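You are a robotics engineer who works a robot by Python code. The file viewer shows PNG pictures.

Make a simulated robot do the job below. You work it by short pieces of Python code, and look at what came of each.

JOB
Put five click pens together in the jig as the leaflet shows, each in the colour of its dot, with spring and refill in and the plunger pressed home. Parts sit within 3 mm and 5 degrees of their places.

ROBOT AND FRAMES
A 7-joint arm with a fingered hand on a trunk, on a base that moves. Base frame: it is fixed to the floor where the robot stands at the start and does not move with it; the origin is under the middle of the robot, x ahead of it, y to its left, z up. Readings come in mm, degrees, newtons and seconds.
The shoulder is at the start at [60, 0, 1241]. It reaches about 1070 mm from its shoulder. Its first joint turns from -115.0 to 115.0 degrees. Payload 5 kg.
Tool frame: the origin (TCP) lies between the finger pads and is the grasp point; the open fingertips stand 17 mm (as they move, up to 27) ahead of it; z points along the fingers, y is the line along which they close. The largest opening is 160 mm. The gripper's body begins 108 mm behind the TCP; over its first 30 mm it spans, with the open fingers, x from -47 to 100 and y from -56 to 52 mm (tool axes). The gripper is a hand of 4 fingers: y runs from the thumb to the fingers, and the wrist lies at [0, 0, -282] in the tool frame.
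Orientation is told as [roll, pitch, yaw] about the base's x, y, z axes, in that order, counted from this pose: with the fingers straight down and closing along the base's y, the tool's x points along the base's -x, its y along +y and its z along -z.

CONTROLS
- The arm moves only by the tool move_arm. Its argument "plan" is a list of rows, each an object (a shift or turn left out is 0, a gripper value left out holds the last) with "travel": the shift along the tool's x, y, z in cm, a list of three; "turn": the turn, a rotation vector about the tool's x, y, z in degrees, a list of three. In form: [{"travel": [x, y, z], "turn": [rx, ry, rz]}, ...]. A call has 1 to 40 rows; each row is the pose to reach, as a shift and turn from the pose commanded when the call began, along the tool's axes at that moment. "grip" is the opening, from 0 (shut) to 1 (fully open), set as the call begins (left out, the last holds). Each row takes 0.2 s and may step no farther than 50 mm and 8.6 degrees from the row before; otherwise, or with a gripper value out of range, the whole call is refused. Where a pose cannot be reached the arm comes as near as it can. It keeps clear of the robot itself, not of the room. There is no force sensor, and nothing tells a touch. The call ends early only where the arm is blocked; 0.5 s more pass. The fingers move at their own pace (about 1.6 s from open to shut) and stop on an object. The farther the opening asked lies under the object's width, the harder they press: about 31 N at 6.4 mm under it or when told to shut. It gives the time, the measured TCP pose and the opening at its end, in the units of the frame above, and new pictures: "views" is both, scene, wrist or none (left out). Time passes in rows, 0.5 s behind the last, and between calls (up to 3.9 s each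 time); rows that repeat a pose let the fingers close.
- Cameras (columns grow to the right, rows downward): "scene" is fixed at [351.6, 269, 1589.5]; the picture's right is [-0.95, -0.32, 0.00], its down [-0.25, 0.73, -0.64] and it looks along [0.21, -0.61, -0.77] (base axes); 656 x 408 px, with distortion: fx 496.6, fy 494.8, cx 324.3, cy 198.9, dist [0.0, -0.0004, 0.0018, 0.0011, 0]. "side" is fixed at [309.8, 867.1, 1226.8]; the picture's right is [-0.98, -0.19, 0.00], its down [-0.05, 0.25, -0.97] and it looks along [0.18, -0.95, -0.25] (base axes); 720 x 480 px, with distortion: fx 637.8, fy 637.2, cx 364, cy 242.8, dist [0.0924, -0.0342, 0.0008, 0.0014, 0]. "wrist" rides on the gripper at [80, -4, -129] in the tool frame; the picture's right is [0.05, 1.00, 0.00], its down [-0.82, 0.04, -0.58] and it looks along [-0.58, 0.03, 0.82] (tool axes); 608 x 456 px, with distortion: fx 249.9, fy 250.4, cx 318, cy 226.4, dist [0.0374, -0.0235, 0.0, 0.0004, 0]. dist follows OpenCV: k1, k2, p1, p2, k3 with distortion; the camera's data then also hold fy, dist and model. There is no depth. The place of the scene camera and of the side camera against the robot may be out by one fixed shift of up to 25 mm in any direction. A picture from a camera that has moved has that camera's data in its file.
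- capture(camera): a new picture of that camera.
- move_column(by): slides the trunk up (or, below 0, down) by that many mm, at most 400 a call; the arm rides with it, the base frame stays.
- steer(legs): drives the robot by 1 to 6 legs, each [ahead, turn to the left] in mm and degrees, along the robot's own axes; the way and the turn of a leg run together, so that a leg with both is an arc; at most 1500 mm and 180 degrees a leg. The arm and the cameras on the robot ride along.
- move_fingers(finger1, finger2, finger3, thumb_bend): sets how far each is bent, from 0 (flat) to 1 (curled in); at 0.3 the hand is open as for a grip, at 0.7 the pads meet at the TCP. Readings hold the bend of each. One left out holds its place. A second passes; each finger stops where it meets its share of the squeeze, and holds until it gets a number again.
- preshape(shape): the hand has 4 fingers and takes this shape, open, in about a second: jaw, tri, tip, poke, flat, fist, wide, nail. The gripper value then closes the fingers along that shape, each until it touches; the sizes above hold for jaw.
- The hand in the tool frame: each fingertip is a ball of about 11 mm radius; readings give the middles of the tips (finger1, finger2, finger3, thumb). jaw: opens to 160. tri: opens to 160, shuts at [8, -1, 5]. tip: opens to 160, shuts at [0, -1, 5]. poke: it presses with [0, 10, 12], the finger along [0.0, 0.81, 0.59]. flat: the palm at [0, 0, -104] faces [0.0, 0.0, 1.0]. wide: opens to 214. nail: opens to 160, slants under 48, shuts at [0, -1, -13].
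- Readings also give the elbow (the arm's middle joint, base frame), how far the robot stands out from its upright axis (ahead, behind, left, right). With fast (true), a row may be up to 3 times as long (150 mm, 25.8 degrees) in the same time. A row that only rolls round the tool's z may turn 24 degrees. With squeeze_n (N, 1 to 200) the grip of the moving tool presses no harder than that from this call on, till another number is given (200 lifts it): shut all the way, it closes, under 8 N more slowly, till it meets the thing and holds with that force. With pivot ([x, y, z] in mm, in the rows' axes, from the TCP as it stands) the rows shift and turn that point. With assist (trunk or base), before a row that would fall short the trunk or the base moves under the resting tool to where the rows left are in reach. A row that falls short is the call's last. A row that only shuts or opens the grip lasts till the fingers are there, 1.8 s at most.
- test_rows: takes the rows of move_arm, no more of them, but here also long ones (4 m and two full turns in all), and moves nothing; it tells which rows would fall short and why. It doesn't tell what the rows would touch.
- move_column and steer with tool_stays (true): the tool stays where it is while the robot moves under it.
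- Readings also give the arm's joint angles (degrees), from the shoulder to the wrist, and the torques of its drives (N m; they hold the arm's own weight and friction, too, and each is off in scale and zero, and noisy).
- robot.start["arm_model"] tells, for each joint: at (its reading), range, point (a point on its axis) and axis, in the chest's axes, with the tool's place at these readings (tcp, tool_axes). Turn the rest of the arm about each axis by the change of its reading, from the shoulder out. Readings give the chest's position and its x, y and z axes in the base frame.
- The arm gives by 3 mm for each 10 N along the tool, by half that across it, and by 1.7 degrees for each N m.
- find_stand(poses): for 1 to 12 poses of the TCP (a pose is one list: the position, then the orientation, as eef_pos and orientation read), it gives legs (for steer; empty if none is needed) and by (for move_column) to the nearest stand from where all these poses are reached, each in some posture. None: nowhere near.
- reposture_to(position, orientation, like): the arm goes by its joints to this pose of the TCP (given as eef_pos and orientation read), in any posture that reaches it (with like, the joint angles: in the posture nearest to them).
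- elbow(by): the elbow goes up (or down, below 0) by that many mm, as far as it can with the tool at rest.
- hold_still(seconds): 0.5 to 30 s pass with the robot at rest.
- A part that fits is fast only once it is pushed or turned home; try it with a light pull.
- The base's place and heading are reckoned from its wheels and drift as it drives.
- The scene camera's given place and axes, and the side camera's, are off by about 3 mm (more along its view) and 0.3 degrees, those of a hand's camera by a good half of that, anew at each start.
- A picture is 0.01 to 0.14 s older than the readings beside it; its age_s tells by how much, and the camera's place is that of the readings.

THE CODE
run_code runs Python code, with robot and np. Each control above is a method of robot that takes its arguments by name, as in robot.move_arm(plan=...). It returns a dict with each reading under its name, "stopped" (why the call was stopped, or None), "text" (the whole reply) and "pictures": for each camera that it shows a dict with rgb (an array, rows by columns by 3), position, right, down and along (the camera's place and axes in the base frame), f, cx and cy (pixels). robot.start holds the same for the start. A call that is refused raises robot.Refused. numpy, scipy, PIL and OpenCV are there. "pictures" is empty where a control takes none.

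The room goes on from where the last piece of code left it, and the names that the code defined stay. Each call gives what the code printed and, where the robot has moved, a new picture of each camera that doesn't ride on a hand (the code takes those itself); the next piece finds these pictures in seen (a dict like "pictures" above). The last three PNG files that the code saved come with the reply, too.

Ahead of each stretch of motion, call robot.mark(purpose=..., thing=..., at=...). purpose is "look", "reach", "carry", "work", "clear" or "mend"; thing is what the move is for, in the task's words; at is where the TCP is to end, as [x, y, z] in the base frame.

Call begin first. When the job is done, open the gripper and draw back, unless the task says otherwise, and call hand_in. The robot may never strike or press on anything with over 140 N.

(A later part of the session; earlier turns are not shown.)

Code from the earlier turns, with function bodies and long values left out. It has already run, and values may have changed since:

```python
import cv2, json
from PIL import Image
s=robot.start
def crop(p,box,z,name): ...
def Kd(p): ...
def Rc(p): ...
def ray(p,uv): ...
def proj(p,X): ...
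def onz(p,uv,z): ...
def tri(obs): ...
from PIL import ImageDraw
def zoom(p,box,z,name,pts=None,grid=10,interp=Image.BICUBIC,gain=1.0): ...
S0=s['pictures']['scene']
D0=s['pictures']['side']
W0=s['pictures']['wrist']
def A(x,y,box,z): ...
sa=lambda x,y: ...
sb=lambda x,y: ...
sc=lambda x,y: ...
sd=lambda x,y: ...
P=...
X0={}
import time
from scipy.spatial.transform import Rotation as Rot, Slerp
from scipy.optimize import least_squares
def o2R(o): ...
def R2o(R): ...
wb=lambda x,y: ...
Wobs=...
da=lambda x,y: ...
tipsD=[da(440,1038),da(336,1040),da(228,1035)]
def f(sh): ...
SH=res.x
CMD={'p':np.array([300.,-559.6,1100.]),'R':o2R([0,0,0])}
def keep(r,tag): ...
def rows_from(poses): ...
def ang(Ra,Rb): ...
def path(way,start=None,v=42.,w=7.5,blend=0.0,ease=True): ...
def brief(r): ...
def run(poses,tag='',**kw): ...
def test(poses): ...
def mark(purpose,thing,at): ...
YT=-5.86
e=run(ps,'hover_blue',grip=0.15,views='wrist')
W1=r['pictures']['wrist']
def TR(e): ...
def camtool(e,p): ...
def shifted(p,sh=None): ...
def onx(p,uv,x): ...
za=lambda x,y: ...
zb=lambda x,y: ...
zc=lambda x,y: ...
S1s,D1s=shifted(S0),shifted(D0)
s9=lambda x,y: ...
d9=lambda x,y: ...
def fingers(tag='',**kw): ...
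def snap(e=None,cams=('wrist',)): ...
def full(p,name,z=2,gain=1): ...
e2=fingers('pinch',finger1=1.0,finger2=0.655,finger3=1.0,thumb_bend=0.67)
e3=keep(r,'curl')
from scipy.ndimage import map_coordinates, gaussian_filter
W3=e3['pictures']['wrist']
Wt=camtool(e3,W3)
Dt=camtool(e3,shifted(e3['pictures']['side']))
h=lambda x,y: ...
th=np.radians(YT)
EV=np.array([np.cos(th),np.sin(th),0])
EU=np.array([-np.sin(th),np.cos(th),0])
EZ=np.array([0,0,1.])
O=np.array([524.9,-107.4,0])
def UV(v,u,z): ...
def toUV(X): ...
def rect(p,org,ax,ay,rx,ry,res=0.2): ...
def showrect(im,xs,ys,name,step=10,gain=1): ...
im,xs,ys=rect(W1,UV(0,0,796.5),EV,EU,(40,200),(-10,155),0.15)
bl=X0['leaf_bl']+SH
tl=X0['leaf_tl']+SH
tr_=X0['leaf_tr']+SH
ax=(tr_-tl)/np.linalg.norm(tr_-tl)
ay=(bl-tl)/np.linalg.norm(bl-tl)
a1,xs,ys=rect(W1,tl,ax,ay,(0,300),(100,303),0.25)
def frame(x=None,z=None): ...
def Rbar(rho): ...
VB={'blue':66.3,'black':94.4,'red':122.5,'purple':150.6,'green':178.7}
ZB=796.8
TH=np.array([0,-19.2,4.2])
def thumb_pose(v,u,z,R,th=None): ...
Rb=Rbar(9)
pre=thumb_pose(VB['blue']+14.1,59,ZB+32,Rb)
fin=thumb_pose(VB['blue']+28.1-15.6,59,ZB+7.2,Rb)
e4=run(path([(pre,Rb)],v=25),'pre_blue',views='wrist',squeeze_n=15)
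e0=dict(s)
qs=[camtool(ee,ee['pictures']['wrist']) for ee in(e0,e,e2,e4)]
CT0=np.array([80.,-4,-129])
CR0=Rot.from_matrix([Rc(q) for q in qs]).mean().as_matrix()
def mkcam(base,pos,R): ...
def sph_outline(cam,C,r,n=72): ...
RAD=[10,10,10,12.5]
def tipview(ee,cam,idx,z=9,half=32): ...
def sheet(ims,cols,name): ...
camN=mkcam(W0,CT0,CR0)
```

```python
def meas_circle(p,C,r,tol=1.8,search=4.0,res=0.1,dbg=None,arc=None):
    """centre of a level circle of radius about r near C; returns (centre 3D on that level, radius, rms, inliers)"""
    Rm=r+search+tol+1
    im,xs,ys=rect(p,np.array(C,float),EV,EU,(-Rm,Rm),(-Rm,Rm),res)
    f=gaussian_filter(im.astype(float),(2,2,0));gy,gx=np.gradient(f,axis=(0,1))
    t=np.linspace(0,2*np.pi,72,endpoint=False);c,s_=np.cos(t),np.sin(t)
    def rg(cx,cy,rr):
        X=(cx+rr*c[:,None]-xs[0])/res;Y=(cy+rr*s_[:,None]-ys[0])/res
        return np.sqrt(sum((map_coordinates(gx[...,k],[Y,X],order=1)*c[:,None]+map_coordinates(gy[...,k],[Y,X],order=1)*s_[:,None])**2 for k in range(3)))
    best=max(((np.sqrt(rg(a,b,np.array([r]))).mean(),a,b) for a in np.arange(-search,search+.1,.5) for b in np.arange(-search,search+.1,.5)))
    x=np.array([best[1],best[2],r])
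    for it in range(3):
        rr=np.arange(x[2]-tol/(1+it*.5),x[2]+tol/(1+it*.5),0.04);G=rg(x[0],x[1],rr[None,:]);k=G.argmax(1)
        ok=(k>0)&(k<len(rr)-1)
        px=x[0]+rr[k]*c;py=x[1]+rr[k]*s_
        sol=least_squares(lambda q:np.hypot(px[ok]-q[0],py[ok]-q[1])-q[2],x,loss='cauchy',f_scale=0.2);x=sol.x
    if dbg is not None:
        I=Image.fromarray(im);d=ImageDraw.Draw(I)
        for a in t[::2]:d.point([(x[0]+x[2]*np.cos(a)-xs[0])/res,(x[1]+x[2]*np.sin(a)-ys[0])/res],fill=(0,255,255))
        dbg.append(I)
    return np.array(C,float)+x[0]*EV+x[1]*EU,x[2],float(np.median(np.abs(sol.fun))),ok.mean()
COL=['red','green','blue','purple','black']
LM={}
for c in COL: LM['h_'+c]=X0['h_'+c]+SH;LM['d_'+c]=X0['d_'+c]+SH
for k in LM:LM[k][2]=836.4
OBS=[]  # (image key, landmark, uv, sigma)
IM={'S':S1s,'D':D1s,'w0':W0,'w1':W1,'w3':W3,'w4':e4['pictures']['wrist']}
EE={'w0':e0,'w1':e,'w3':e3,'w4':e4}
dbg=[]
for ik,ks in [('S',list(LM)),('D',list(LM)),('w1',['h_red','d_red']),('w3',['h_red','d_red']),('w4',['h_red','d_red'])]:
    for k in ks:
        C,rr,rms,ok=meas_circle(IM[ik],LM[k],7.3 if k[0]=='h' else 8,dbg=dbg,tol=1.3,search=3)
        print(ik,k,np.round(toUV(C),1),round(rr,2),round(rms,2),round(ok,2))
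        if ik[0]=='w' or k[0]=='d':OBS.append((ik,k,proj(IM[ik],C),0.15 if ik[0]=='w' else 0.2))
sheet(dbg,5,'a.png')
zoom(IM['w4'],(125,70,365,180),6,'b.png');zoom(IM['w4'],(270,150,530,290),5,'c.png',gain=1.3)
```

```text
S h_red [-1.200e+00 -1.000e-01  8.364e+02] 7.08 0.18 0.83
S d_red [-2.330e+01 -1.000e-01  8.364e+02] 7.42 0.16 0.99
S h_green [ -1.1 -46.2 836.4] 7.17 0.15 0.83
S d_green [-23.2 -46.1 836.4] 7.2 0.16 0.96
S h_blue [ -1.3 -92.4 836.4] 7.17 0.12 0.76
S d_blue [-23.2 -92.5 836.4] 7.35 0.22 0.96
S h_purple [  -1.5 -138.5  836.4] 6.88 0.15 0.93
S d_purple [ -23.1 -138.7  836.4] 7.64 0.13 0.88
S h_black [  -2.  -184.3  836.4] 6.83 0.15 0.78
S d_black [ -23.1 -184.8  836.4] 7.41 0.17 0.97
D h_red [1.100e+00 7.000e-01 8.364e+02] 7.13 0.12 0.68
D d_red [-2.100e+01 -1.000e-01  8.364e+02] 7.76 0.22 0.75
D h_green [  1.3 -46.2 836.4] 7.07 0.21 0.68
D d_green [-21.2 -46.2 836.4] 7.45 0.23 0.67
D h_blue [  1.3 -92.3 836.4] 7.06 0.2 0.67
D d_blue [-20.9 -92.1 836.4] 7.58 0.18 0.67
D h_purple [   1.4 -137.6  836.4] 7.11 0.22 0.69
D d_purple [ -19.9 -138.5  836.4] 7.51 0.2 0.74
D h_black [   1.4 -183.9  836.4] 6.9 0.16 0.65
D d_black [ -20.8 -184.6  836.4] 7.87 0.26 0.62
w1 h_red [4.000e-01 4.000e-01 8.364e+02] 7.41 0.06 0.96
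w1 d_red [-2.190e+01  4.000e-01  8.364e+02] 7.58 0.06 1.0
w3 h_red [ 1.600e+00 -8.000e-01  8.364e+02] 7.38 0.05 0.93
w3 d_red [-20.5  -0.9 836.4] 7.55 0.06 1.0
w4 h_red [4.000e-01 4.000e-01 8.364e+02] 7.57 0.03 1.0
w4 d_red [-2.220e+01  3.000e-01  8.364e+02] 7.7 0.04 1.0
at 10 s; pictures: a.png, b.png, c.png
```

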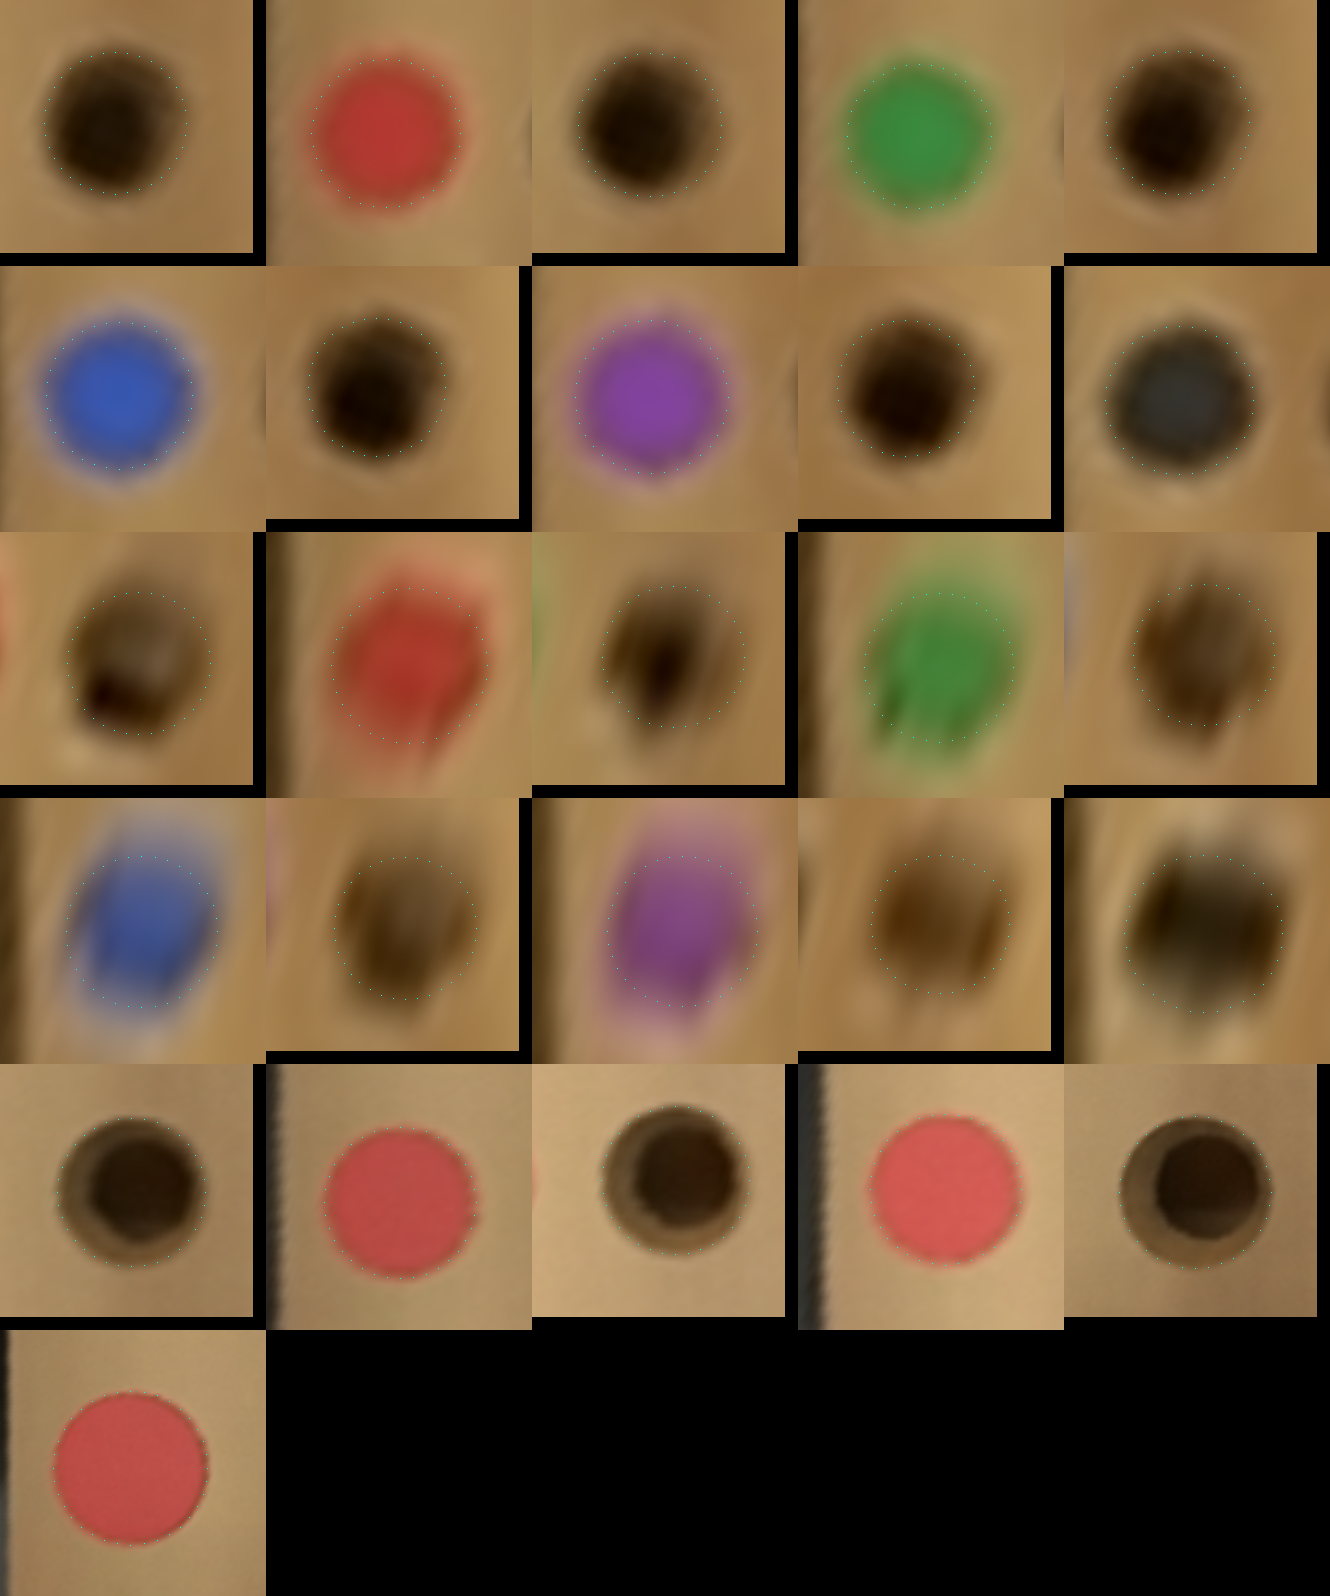

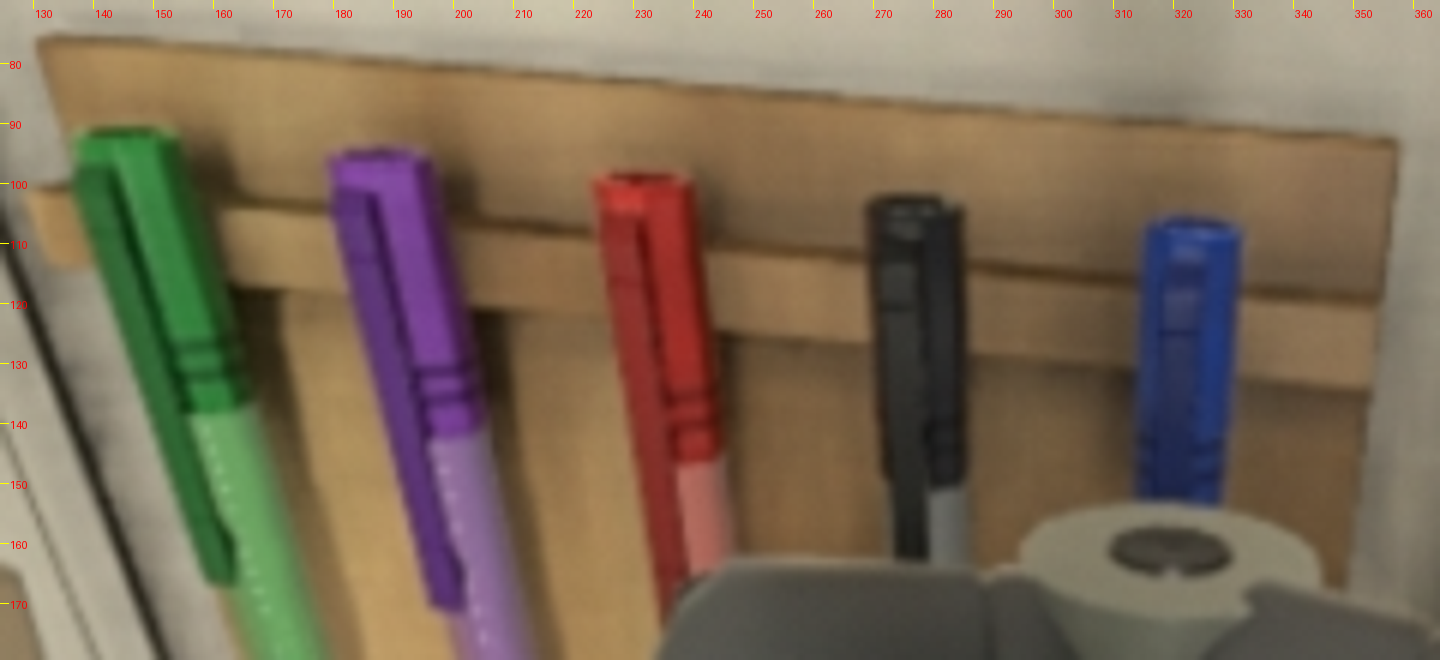

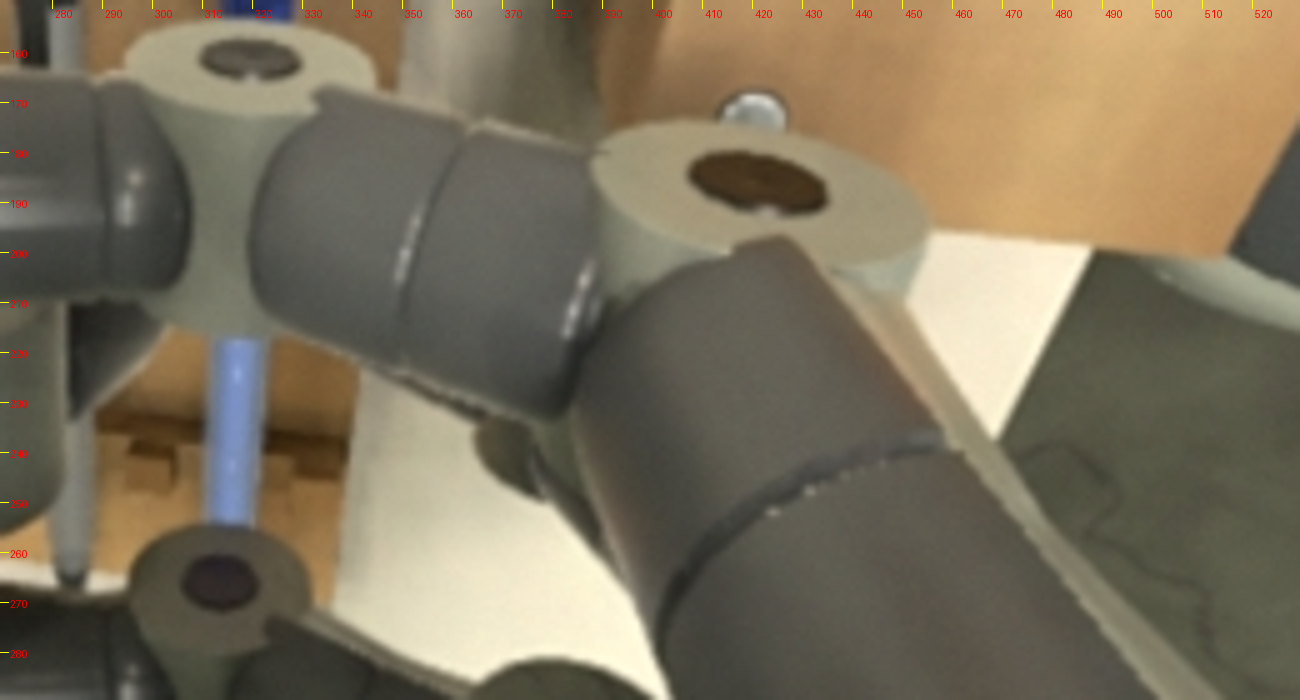

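```python
def fproj(K5,pos,R,X):
    f,fy,cx,cy,d=K5;Xc=(np.atleast_2d(X)-pos)@R.T;x=Xc[:,0]/Xc[:,2];y=Xc[:,1]/Xc[:,2];r2=x*x+y*y
    k=1+d[0]*r2+d[1]*r2*r2
    return np.stack([f*(x*k+2*d[2]*x*y+d[3]*(r2+2*x*x))+cx,fy*(y*k+d[2]*(r2+2*y*y)+2*d[3]*x*y)+cy],1)
def K5(p):return (p['f'],p['fy'],p['cx'],p['cy'],np.array(p['dist']))
def rv(v):return Rot.from_rotvec(np.radians(v)).as_matrix()
# silhouette points of the fingertip balls
camG=mkcam(W0,[80,-2.7,-129],CR0);RAD=[10.2,10.2,10.2,12.2]
def sil(ee,i,a0,a1):
    img=gaussian_filter(ee['pictures']['wrist']['rgb'].astype(float),(.5,.5,0))
    ol=sph_outline(camG,ee['fingertips'][i],RAD[i],36);c=ol.mean(0);out=[]
    for k in range(36):
        if not((k*10-a0)%360<=(a1-a0)%360):continue
        n=ol[k]-c;n/=np.linalg.norm(n);t=np.arange(-3.5,3.5,.1);q=ol[k]+t[:,None]*n
        v=np.stack([map_coordinates(img[...,j],[q[:,1],q[:,0]],order=3) for j in range(3)],1)
        g=np.linalg.norm(np.gradient(v,axis=0),axis=1);j=g.argmax()
        if 2<j<len(t)-3:out.append(q[j])
    return np.array(out)
SIL=[]
for nm,ee,i,a0,a1 in [('a',e,3,-20,80),('a',e,1,100,200),('b',e2,3,20,60),('b',e2,3,-80,-30),('b',e2,1,110,160),('b',e2,0,160,230),('c',e3,0,120,250),('c',e3,2,100,190),('d',e4,0,130,200),('d',e4,2,90,190),('e',e0,3,-70,30),('e',e0,0,150,250),('e',e0,1,150,210)]:
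    SIL.append((nm+str(i),np.array(ee['fingertips'][i]),i,np.array([ray(mkcam(W0,[0,0,0],np.eye(3)),q)[1] for q in sil(ee,i,a0,a1)])))
zb4=lambda x,y:A(x,y,(125,70),6);zc4=lambda x,y:A(x,y,(270,150),5);zj=lambda x,y:A(x,y,(355,0),8);z4d=lambda x,y:A(x,y,(230,250),9)
def addlm(k,obs,sg=0.4):
    LM[k]=tri([(IM[i],uv) for i,uv in obs])[0]
    for i,uv in obs:OBS.append((i,k,np.array(uv),sg))
addlm('rack_c3',[('w1',zc(1295,152)),('S',s9(1116,370)),('D',d9(1187,235)),('w4',zb4(1398,140))])
addlm('rack_c4',[('w1',zc(78,79)),('S',s9(497,110)),('w4',zb4(38,35))])
addlm('rack_c2',[('w1',zc(1210,1163)),('S',s9(735,1027)),('D',d9(870,590))])
addlm('rack_screw',[('w1',zc(1200,745)),('S',s9(906,665)),('D',d9(1003,388))])
addlm('rail1',[('w1',zc(1285,357)),('w4',zb4(1370,390)),('D',d9(1157,238))])
addlm('jig_screw',[('w1',zj(249,958)),('S',s9(1190,408)),('D',sb(590,851))])
addlm('jig_c2',[('w1',zj(695,1079)),('w4',zc4(1227,259)),('S',P['jig_c2'][0]),('D',P['jig_c2'][1])],0.5)
addlm('jig_c1',[('w1',zj(128,1050)),('S',s9(1125,430)),('D',P['jig_c1'][1])],0.5)
for c,a,b in [('green',zc(197,166),zb4(125,133)),('purple',zc(436,179),zb4(380,156)),('red',zc(673,192),zb4(643,179)),('black',zc(908,208),zb4(913,204)),('blue',zc(1143,220),zb4(1192,225))]:
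    addlm('bt_'+c,[('w1',a),('w4',b)],0.5)
for k,uv in Wobs.items(): addlm(k,[('w0',uv),('S',P[k][0]),('D',P[k][1])],0.5)
# hand points seen by the side camera: (image, tool point known from readings or shared caps)
HOBS=[('w0',np.array(t),uv) for t,uv in zip(s['fingertips'][:3],tipsD)]
CAPS={'th_pip1':[('w1','w',14,(129.5,251)),('w1','D',-14,za(127,797))],'th_dip1':[('w1','w',13,zb(203,190)),('w1','D',-13,za(235,975))],'f2_dip1':[('w1','w',11,zb(1142,245)),('w1','D',-11,za(688,1020))],
 'th_pip3':[('w3','w',14,h(352,482)),('w3','D',-14,za(198,828)),('w4','D',-14,z4d(297,440))],
 'f_pip3':[('w3','w',42,h(844,373)),('w3','w',-18,h(772,598)),('w3','D',-42,za(575,924)),('w4','D',-42,z4d(708,635))],
 'f_dip3':[('w3','w',41,h(662,314)),('w3','w',-19,h(646,517)),('w3','D',-41,za(429,1049))],
 'f_dip4':[('w4','w',41,zb4(1171,551)),('w4','w',-19,zc4(221,583)),('w4','D',-41,z4d(505,696))],
 'f_dip1':[('w1','w',41,(575,178)),('w1','D',-41,za(921,1033)),('w1','D',19,za(1018,942))]}
class Par:
    def __init__(s):s.x0=[];s.sg=[];s.ix={}
    def add(s,k,v,sg):
        v=np.atleast_1d(np.array(v,float));s.ix[k]=slice(len(s.x0),len(s.x0)+len(v));s.x0+=list(v);s.sg+=list(np.broadcast_to(sg,v.shape))
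def BA():
    Q=Par();Q.add('sh',SH,15)
    for k in'SD':Q.add(k+'p',[0,0,0],3);Q.add(k+'r',[0,0,0],.3)
    Q.add('mp',CT0,1.8);Q.add('mr',[0,0,0],.2);Q.add('rad',[10.2,12.2],.5);Q.add('hw',[0,0],1.5)
    for k in EE:Q.add(k+'p',[0,0,0],100);Q.add(k+'r',[0,0,0],10)
    Q.add('jig',[524.9,-107.4,836.4,YT],100);Q.add('pitch',[46,22],[.15,.1])
    free=[k for k in LM if k[:2] not in('h_','d_')]
    for k in free:Q.add(k,LM[k],100)
    for k in CAPS:Q.add(k,[0,-30],200)
    for n,t,i,_ in SIL:
        if 'tip'+n not in Q.ix:Q.add('tip'+n,t,.45)
    x0=np.array(Q.x0);sg=np.array(Q.sg)
    def unpack(x):
        g=lambda k:x[Q.ix[k]];C={};T={}
        for k,p in(('S',S0),('D',D0)):C[k]=(K5(p),np.array(p['position'])+g('sh')+g(k+'p'),Rc(p)@rv(g(k+'r')))
        mR=CR0@rv(g('mr'))
        for k,ee in EE.items():
            t,R=TR(ee);t=t+g(k+'p');R=rv(g(k+'r'))@R;T[k]=(t,R);C[k]=(K5(W0),t+R@g('mp'),mR@R.T)
        L={k:g(k) for k in free};j=g('jig');a=np.radians(j[3]);ev=np.array([np.cos(a),np.sin(a),0]);eu=np.array([-np.sin(a),np.cos(a),0])
        for n,c in enumerate(COL):L['h_'+c]=j[:3]-n*g('pitch')[0]*eu;L['d_'+c]=L['h_'+c]-g('pitch')[1]*ev
        return g,C,T,L,mR
    def fun(x,parts=False):
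        g,C,T,L,mR=unpack(x);r=[(x-x0)/sg];po=[]
        for i,k,uv,s_ in OBS:po.append((fproj(*C[i],L[k])[0]-uv)/s_)
        r+=po;pe=[]
        for k,ee in EE.items():
            t,R=T[k];p=IM[k]
            pe+=[g(k+'p')/.7,g(k+'r')/.1,(t+R@CT0-p['position'])/.7,np.degrees(Rot.from_matrix((CR0@R.T).T@Rc(p)).as_rotvec())/.1]
        r+=pe;ph=[]
        for k,tp,uv in HOBS:ph.append((fproj(*C['D'],T[k][0]+T[k][1]@tp)[0]-uv)/.7)
        for n,ob in CAPS.items():
            for k,cm,xx,uv in ob:
                xx=xx+(g('hw')[0] if n[0]=='t' else g('hw')[1])*np.sign(xx if abs(xx)<15 else xx-30*np.sign(xx))
                ph.append((fproj(*C['D' if cm=='D' else k],T[k][0]+T[k][1]@np.r_[xx,g(n)])[0]-uv)/.5)
        r+=ph;psl=[]
        for n,t,i,V in SIL:
            d=mR@(g('tip'+n)-g('mp'));psl.append((np.linalg.norm(np.cross(V,d),axis=1)-g('rad')[int(i==3)])/.5)
        r+=psl
        bt=[L['bt_'+c] for c in('blue','black','red','purple','green')]
        r.append(np.array([np.linalg.norm(bt[4]-bt[0])-112,bt[4][2]-bt[0][2]])/.5)
        if parts:return [np.sqrt(np.mean(np.concatenate(a)**2)) for a in(po,pe,ph,psl)]
        return np.concatenate(r)
    sol=least_squares(fun,x0,loss='soft_l1',x_scale=1.0,max_nfev=40)
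    print('rms',np.round(fun(sol.x,True),2));return unpack(sol.x)
t0=time.time();g,C,T,L,mR=BA();print(time.time()-t0)
for k in['sh','Sp','Sr','Dp','Dr','mp','mr','rad','hw','jig','pitch']+[a+b for a in EE for b in'pr']+list(CAPS):print(k,np.round(g(k),2))
for k in L:
    if k[:2] not in('p_','r_','d_'):print(k,np.round(toUV(L[k]),1))
print('thumb now',toUV(T['w4'][0]+T['w4'][1]@TH),'f2',toUV(T['w4'][0]+T['w4'][1]@np.array([0,20.9,5.6])))
```

```text
rms [ 0.45  0.84 94.2   0.4 ]
19.3362557888031
sh [-13.82  13.14   9.14]
Sp [ 0.24 -0.18 -0.22]
Sr [-0.05  0.05  0.02]
Dp [ 1.02 -0.25  0.63]
Dr [-0.04 -0.08  0.11]
mp [  79.88   -3.18 -127.39]
mr [-0.04  0.15  0.05]
rad [10.31 11.93]
hw [-4.19  0.33]
jig [ 525.72 -107.3   836.87   -5.79]
pitch [46.09 22.04]
w0p [-0.56  0.3   0.07]
w0r [ 0.    0.   -0.11]
w1p [-0.28  0.34 -0.71]
w1r [ 0.01 -0.03  0.04]
w3p [-0.44  0.12  0.2 ]
w3r [ 0.05 -0.32 -0.03]
w4p [-1.02 -0.58  0.82]
w4r [-0.1  -0.03  0.03]
th_pip1 [-10.36 -37.49]
th_dip1 [-10.29 -23.75]
f2_dip1 [ 10.02 -23.63]
th_pip3 [-13.2  -39.52]
f_pip3 [ 22.04 -44.75]
f_dip3 [  4.21 -19.9 ]
f_dip4 [ -0.61 -26.47]
f_dip1 [ 14.81 -29.35]
rack_c3 [ 47.5  -1.6 783.2]
rack_c4 [195.7  -1.1 785.4]
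rack_c2 [ 46.8 148.3 782.8]
rack_screw [ 53.8  73.3 784.4]
rail1 [ 46.9  20.2 792.1]
jig_screw [ 12.7  24.1 837. ]
jig_c2 [-33.9  32.9 836.7]
jig_c1 [ 22.4  33.1 836.3]
bt_green [176.7   5.5 800.1]
bt_purple [148.7   5.4 800.3]
bt_red [121.    5.1 800.4]
bt_black [ 93.4   5.1 800.6]
bt_blue [ 65.8   4.8 800.3]
h_red [8.000e-01 2.000e-01 8.369e+02]
h_green [  0.9 -45.9 836.9]
h_blue [  0.9 -92.  836.9]
h_purple [   1.  -138.1  836.9]
h_black [   1.  -184.2  836.9]
thumb now [ 82.00619518  56.97868894 828.98374839] f2 [ 42.58489325  56.9721797  821.50505117]
at 10 s; pictures: none, as the robot has not moved
```

```python
import inspect
CAP0={n:onx(camG,ob[0][3],ob[0][2])[1:] for n,ob in CAPS.items()}
_add=Par.add
def add2(s_,k,v,sg):
    _add(s_,k,CAP0.get(k,v),sg)
Par.add=add2
g,C,T,L,mR=BA()
for k in['sh','Sp','Sr','Dp','Dr','mp','mr','rad','hw','jig','pitch']+[a+b for a in EE for b in'pr']+list(CAPS):print(k,np.round(g(k),2))
for k in L:
    if k[:2] not in('d_',):print(k,np.round(toUV(L[k]),1))
print('thumb now',toUV(T['w4'][0]+T['w4'][1]@TH),'f2',toUV(T['w4'][0]+T['w4'][1]@np.array([0,20.9,5.6])))
```

```text
rms [0.39 0.54 0.53 0.39]
sh [-13.03  10.48   9.12]
Sp [ 0.23  0.88 -0.22]
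Sr [-0.09 -0.03 -0.02]
Dp [-0.14 -1.02  0.23]
Dr [-0.03 -0.06  0.07]
mp [  79.81   -2.91 -127.99]
mr [0.07 0.06 0.02]
rad [10.08 12.16]
hw [0.86 0.63]
jig [ 525.37 -107.43  837.9    -5.75]
pitch [46.   22.01]
w0p [-0.24  0.46  0.17]
w0r [ 0.02 -0.03 -0.09]
w1p [ 0.17  0.33 -0.19]
w1r [0.01 0.01 0.06]
w3p [-0.01  0.2  -0.28]
w3r [ 0.05 -0.07 -0.02]
w4p [-0.97 -0.65  0.75]
w4r [-0.08 -0.01  0.01]
th_pip1 [-69.33 -56.8 ]
th_dip1 [-47.6  -21.99]
f2_dip1 [ 46.55 -21.15]
th_pip3 [-55.78 -50.11]
f_pip3 [ 35.05 -48.58]
f_dip3 [  4.69 -20.51]
f_dip4 [ -0.19 -27.26]
f_dip1 [103.84 -32.53]
rack_c3 [ 47.   -1.9 784.4]
rack_c4 [196.3  -1.3 784.1]
rack_c2 [ 46.4 147.7 784.1]
rack_screw [ 53.4  73.  785.7]
rail1 [ 46.5  19.9 793.3]
jig_screw [ 12.4  23.9 838.1]
jig_c2 [-34.   32.6 837.8]
jig_c1 [ 22.2  32.9 837.5]
bt_green [177.6   5.5 798.2]
bt_purple [149.7   5.5 797.8]
bt_red [121.7   5.3 797.7]
bt_black [ 93.7   5.4 797.9]
bt_blue [ 65.6   5.  798.2]
p_purple_b [ 131.9 -303.4  800.8]
p_green_b [ 132.2 -267.7  801. ]
p_black_b [ 132.1 -231.9  800.9]
p_red_b [ 132.1 -195.6  800.9]
p_blue_b [ 132.  -159.5  800.9]
p_purple_t [ 131.9 -303.8  859.6]
p_green_t [ 132.3 -268.1  859.1]
p_black_t [ 131.8 -231.9  860. ]
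r_blue_t [ 175.2 -303.7  900.1]
r_red_t [ 175.2 -267.7  900.5]
r_purple_t [ 174.7 -195.5  900.8]
r_black_b [ 175.  -231.4  816.8]
r_purple_b [ 174.9 -195.5  816.3]
h_red [5.000e-01 0.000e+00 8.379e+02]
h_green [ 6.000e-01 -4.600e+01  8.379e+02]
h_blue [ 7.000e-01 -9.200e+01  8.379e+02]
h_purple [ 7.000e-01 -1.380e+02  8.379e+02]
h_black [ 8.000e-01 -1.840e+02  8.379e+02]
thumb now [ 82.05570095  56.91202185 828.91354433] f2 [ 42.63117075  56.92362799 821.45189011]
at 10 s; pictures: none, as the robot has not moved
```

```python
MP=g('mp').copy();MR=mR.copy()
def fixcam(k):
    p=S0 if k=='S' else D0;return mkcam(p,C[k][1],C[k][2])
SC,DC=fixcam('S'),fixcam('D')
def fx(p,k):
    q=dict(SC if k=='S' else DC);q['rgb']=p['rgb'];return q
YT=-5.75;th=np.radians(YT);EV=np.array([np.cos(th),np.sin(th),0]);EU=np.array([-np.sin(th),np.cos(th),0]);O=np.array([525.37,-107.43,0])
ZJ=837.9;ZB=798.0
VB={c:round(float(toUV(L['bt_'+c])[0]),1) for c in('blue','black','red','purple','green')};print(VB)
def est(ee):
    """TCP pose from the two noisy readings"""
    t,R=TR(ee);p=ee.get('pictures',{}).get('wrist')
    if p is None:return t,R
    R2=Rc(p).T@CR0;Rm=Rot.from_matrix([R,R2]).mean().as_matrix()
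    return (t+np.array(p['position'])-Rm@CT0)/2,Rm
def wcam(ee,pose=None):
    t,R=pose or ee.get('pose') or est(ee);return mkcam(ee['pictures']['wrist'],t+R@MP,MR@R.T)
def sync(pose): CMD['p'],CMD['R']=np.array(pose[0],float),np.array(pose[1])
def Rbar(rho,tilt=0):
    r_=np.radians(rho);return frame(x=-EU,z=np.sin(r_)*EV-np.cos(r_)*EZ)@rv([0,-tilt,0])
TH=np.array([0,-19.3,4.3]);F2=np.array([0,20.9,5.5])
Rb=Rbar(9,-8);print(Rb)
def show_hand(pose,tips=None):
    t,R=pose;print('  thumb',np.round(toUV(t+R@(TH if tips is None else np.array(tips[3]))),1),'f2',np.round(toUV(t+R@(F2 if tips is None else np.array(tips[1]))),1))
fin=thumb_pose(VB['blue']+28-15.3,61,ZB+7.0,Rb)
for x in(18.4,30,41.6):print('f1 pip',np.round(toUV(fin+Rb@np.array([x,35,-48.6])),1))
print('cam',toUV(fin+Rb@np.array([100,0,-108])))
sync(T['w4'])
pre=thumb_pose(VB['blue']+14,61,ZB+14.5,Rb)
assert toUV(fin+Rb@np.array([41.6,35,-48.6]))[2]>852
e5=run(path([(pre,Rb)],v=8,w=4),'pre_blue2',views='wrist')
show_hand(est(e5))
im,xs,ys=rect(wcam(e5),UV(0,0,ZB),EV,EU,(40,200),(-10,155),0.15);showrect(im,xs,ys,'a.png')
snap(e5,('side',));zoom(e5['pictures']['side'],(230,250,350,385),9,'b.png',gain=1.3)
```

```text
{'blue': 65.1, 'black': 93.2, 'red': 121.3, 'purple': 149.3, 'green': 177.1}
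[[-0.12087497 -0.9827188   0.14018914]
 [-0.98310431  0.09895458 -0.15399319]
 [ 0.13745965 -0.15643447 -0.97807623]]
f1 pip [ 15.6  50.1 850.8]
f1 pip [ 15.3  38.7 852.4]
f1 pip [ 15.1  27.2 854. ]
cam [ 39.16384423 -22.39766764 925.56473987]
t 11.2 pos [589.9, -51.3, 813.1] ori [-9.1, 7.9, 83.0] w 39.2 stop None | cmd [590.6 -52.1 813.7] dR 0.02
   tips [[29.7, -25.4, -43.6], [0.8, 20.9, 5.4], [-29.6, -26.0, -43.2], [0.2, -17.0, 1.3]] bend [0.96, 0.65, 0.96, 0.39] q [-16.8, 54.6, -20.7, 109.6, 32.3, 14.4, 153.5]
  thumb [ 79.   62.2 812.3] f2 [ 39.5  62.1 804.8]
at 11 s; pictures: scene, side, a.png, b.png
```

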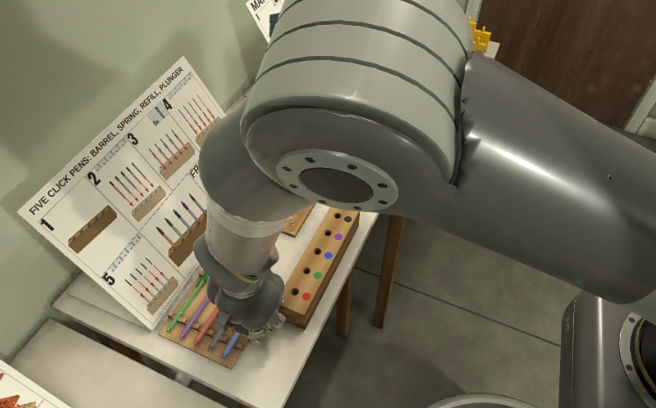

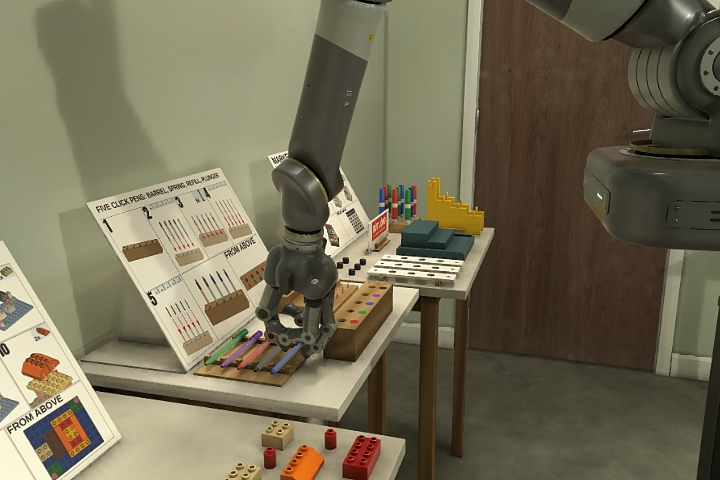

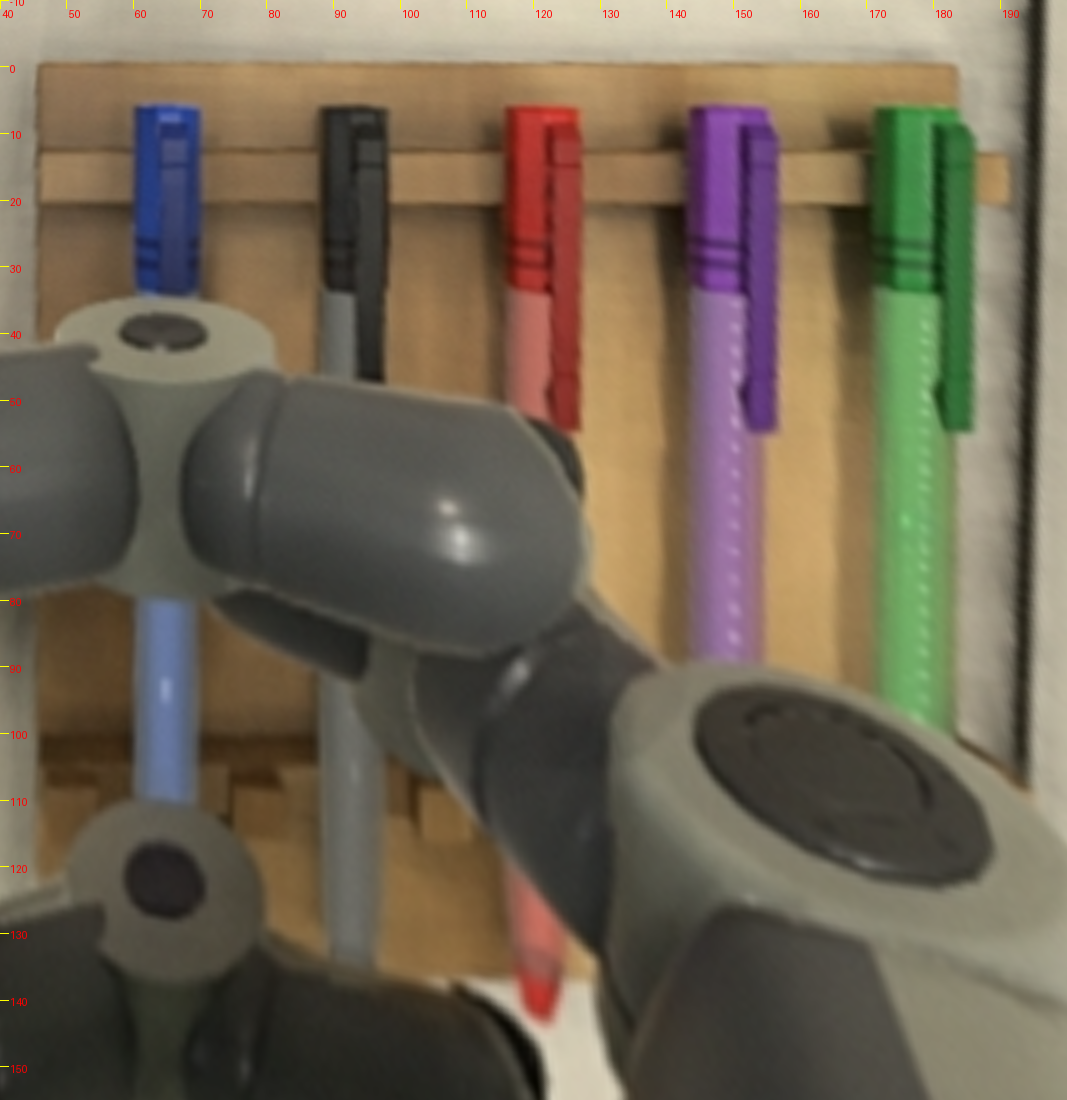

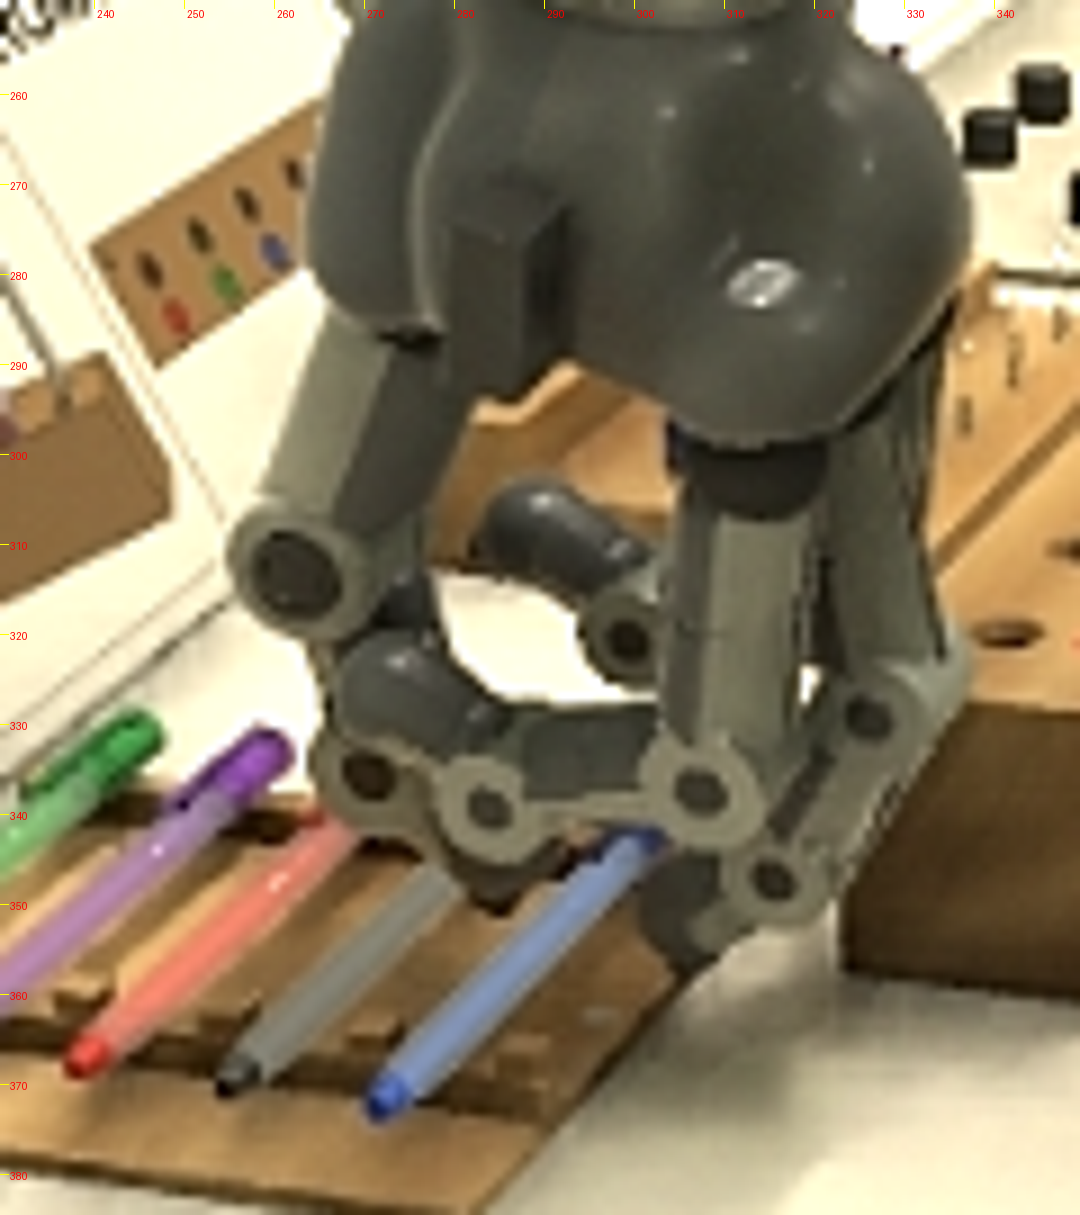

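```python
print({k:v for k,v in e5.items() if k not in('pictures','cmd')})
camT=mkcam(W0,MP,MR)
def totool(cam,pose):
    t,R=pose;return mkcam(cam,R.T@(np.array(cam['position'])-t),Rc(cam)@R)
Dt5=totool(DC,est(e5))
for n,uv,x in [('th_pip',z4d(297,570),-15),('th_dip',z4d(370,778),-14),('th_nail',z4d(495,912),0),('f2_dip',z4d(774,881),-11.6),('f2_nail',z4d(690,975),0),('f3_dip',z4d(489,808),-41.6),('f3_pip',z4d(702,793),-42.6)]:print(n,np.round(onx(Dt5,uv,x),1))
zoom(e5['pictures']['wrist'],(120,140,420,330),4.5,'a.png',gain=1.5,pts=proj(camT,e5['fingertips']))
zoom(e4['pictures']['wrist'],(120,140,420,330),4.5,'b.png',gain=1.5,pts=proj(camT,e4['fingertips']))
p5=est(e5)
zoom(e5['pictures']['side'],(255,315,325,375),18,'c.png',gain=1.8,pts=proj(DC,[p5[0]+p5[1]@np.array(t) for t in e5['fingertips']]),interp=Image.LANCZOS)
```

```text
{'stopped': None, 'time': 11.2, 'eef_pos': [589.9, -51.3, 813.1], 'orientation': [-9.1, 7.9, 83.0], 'gripper_width': 39.2, 'shape': 'fingers', 'bend': [0.96, 0.65, 0.96, 0.39], 'fingertips': [[29.7, -25.4, -43.6], [0.8, 20.9, 5.4], [-29.6, -26.0, -43.2], [0.2, -17.0, 1.3]], 'joint angles': [-16.8, 54.6, -20.7, 109.6, 32.3, 14.4, 153.5], 'joint torques': [0.65, -19.44, -1.37, -8.22, 0.14, -0.36, -0.11], 'elbow': [384.1, 83.4, 1436.0], "joints allow a turn about the tool's z of": [60.0, -360.0], 'trunk travel left (down, up)': [-850.0, 140.0], 'robot x, y, heading': [0.9, -2.4, -0.0], 'stands out': [658.0, 302.0, 345.0, 345.0], 'chest position': [-0.2, -0.1, 1241.6], 'chest axes': [[1.0, -0.0001, 0.0], [0.0001, 1.0, -0.0002], [0.0, 0.0002, 1.0]], 'tag': 'pre_blue2'}
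th_pip [-15.  -52.7 -51.7]
th_dip [-14.  -36.8 -12.3]
th_nail [  0.  -16.7  19. ]
f2_dip [-11.6  40.2 -12.7]
f2_nail [ 0.  21.9 20.5]
f3_dip [-41.6  -2.4 -33. ]
f3_pip [-42.6  36.4 -48.5]
at 11 s; pictures: a.png, b.png, c.png
```

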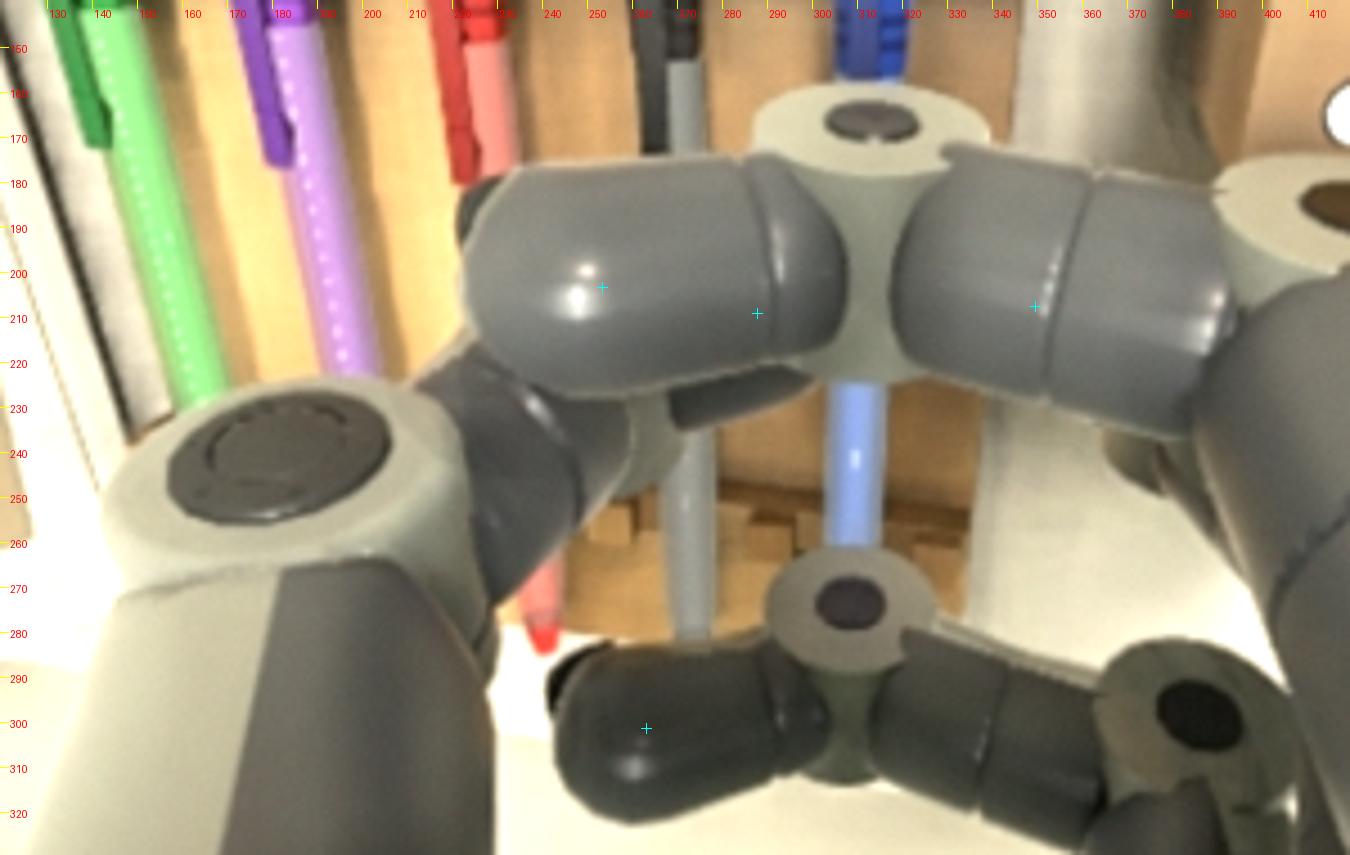

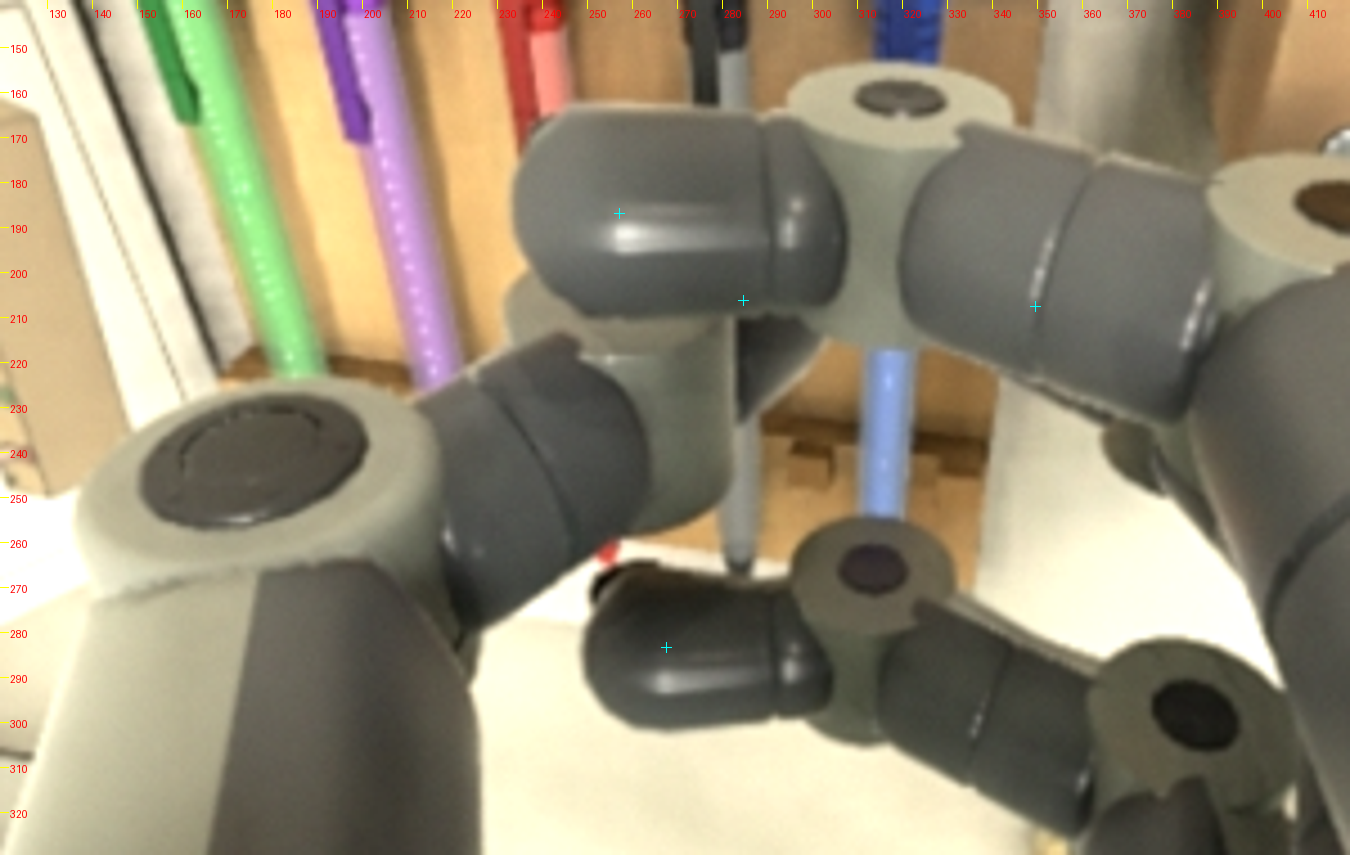

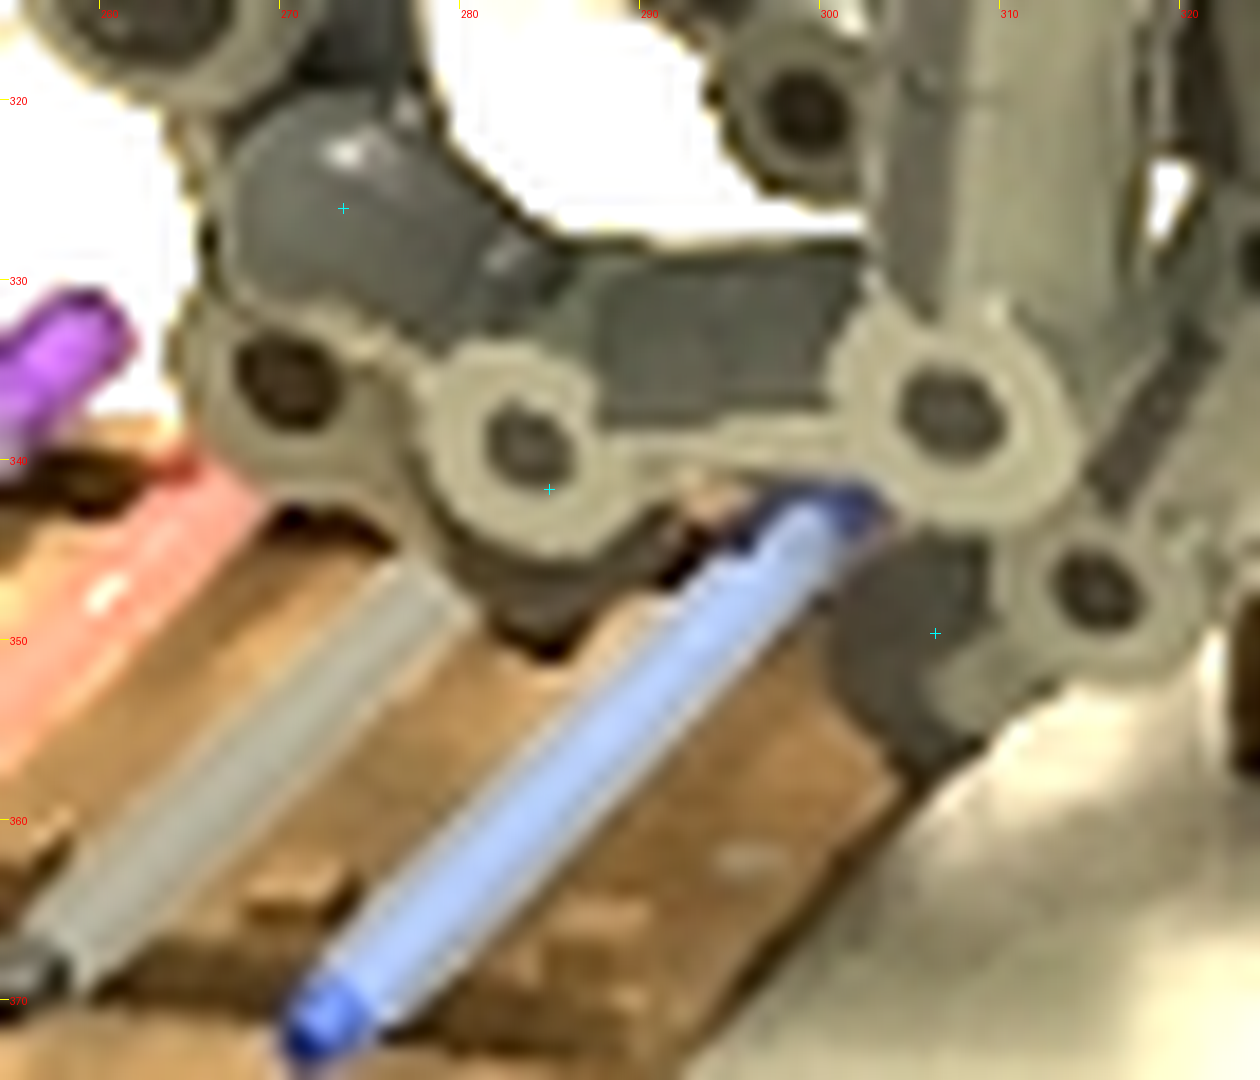

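```python
e6=fingers('refix',finger1=0.87,finger3=0.87,thumb_bend=0.68)
snap(e6,('wrist','side'));print(e6['joint torques'],e4['joint torques'])
p6=est(e6);show_hand(p6,e6['fingertips'])
zoom(e6['pictures']['wrist'],(120,120,420,330),4.5,'a.png',gain=1.5,pts=proj(camT,e6['fingertips']))
zoom(e6['pictures']['side'],(250,305,335,380),14,'b.png',gain=1.8,pts=proj(DC,[p6[0]+p6[1]@np.array(t) for t in e6['fingertips']]),interp=Image.LANCZOS)
```

```text
t 12.5 pos [589.8, -51.3, 812.7] ori [-9.1, 7.9, 83.0] w 25.4 stop None | cmd [590.6 -52.1 813.7] dR 0.02
   tips [[30.0, -19.9, -28.8], [0.8, 20.9, 5.4], [-29.8, -20.2, -29.5], [-0.6, -10.4, -4.7]] bend [0.89, 0.65, 0.89, 0.69] q [-16.8, 54.7, -20.7, 109.6, 32.3, 14.3, 153.5]
[0.37, -19.85, -0.68, -8.09, 0.03, -0.22, 0.06] [0.68, -20.85, 0.11, -8.77, 0.28, -0.43, 0.01]
  thumb [ 68.8  64.1 819.3] f2 [ 39.4  61.3 804.7]
at 12 s; pictures: scene, side, a.png, b.png
```

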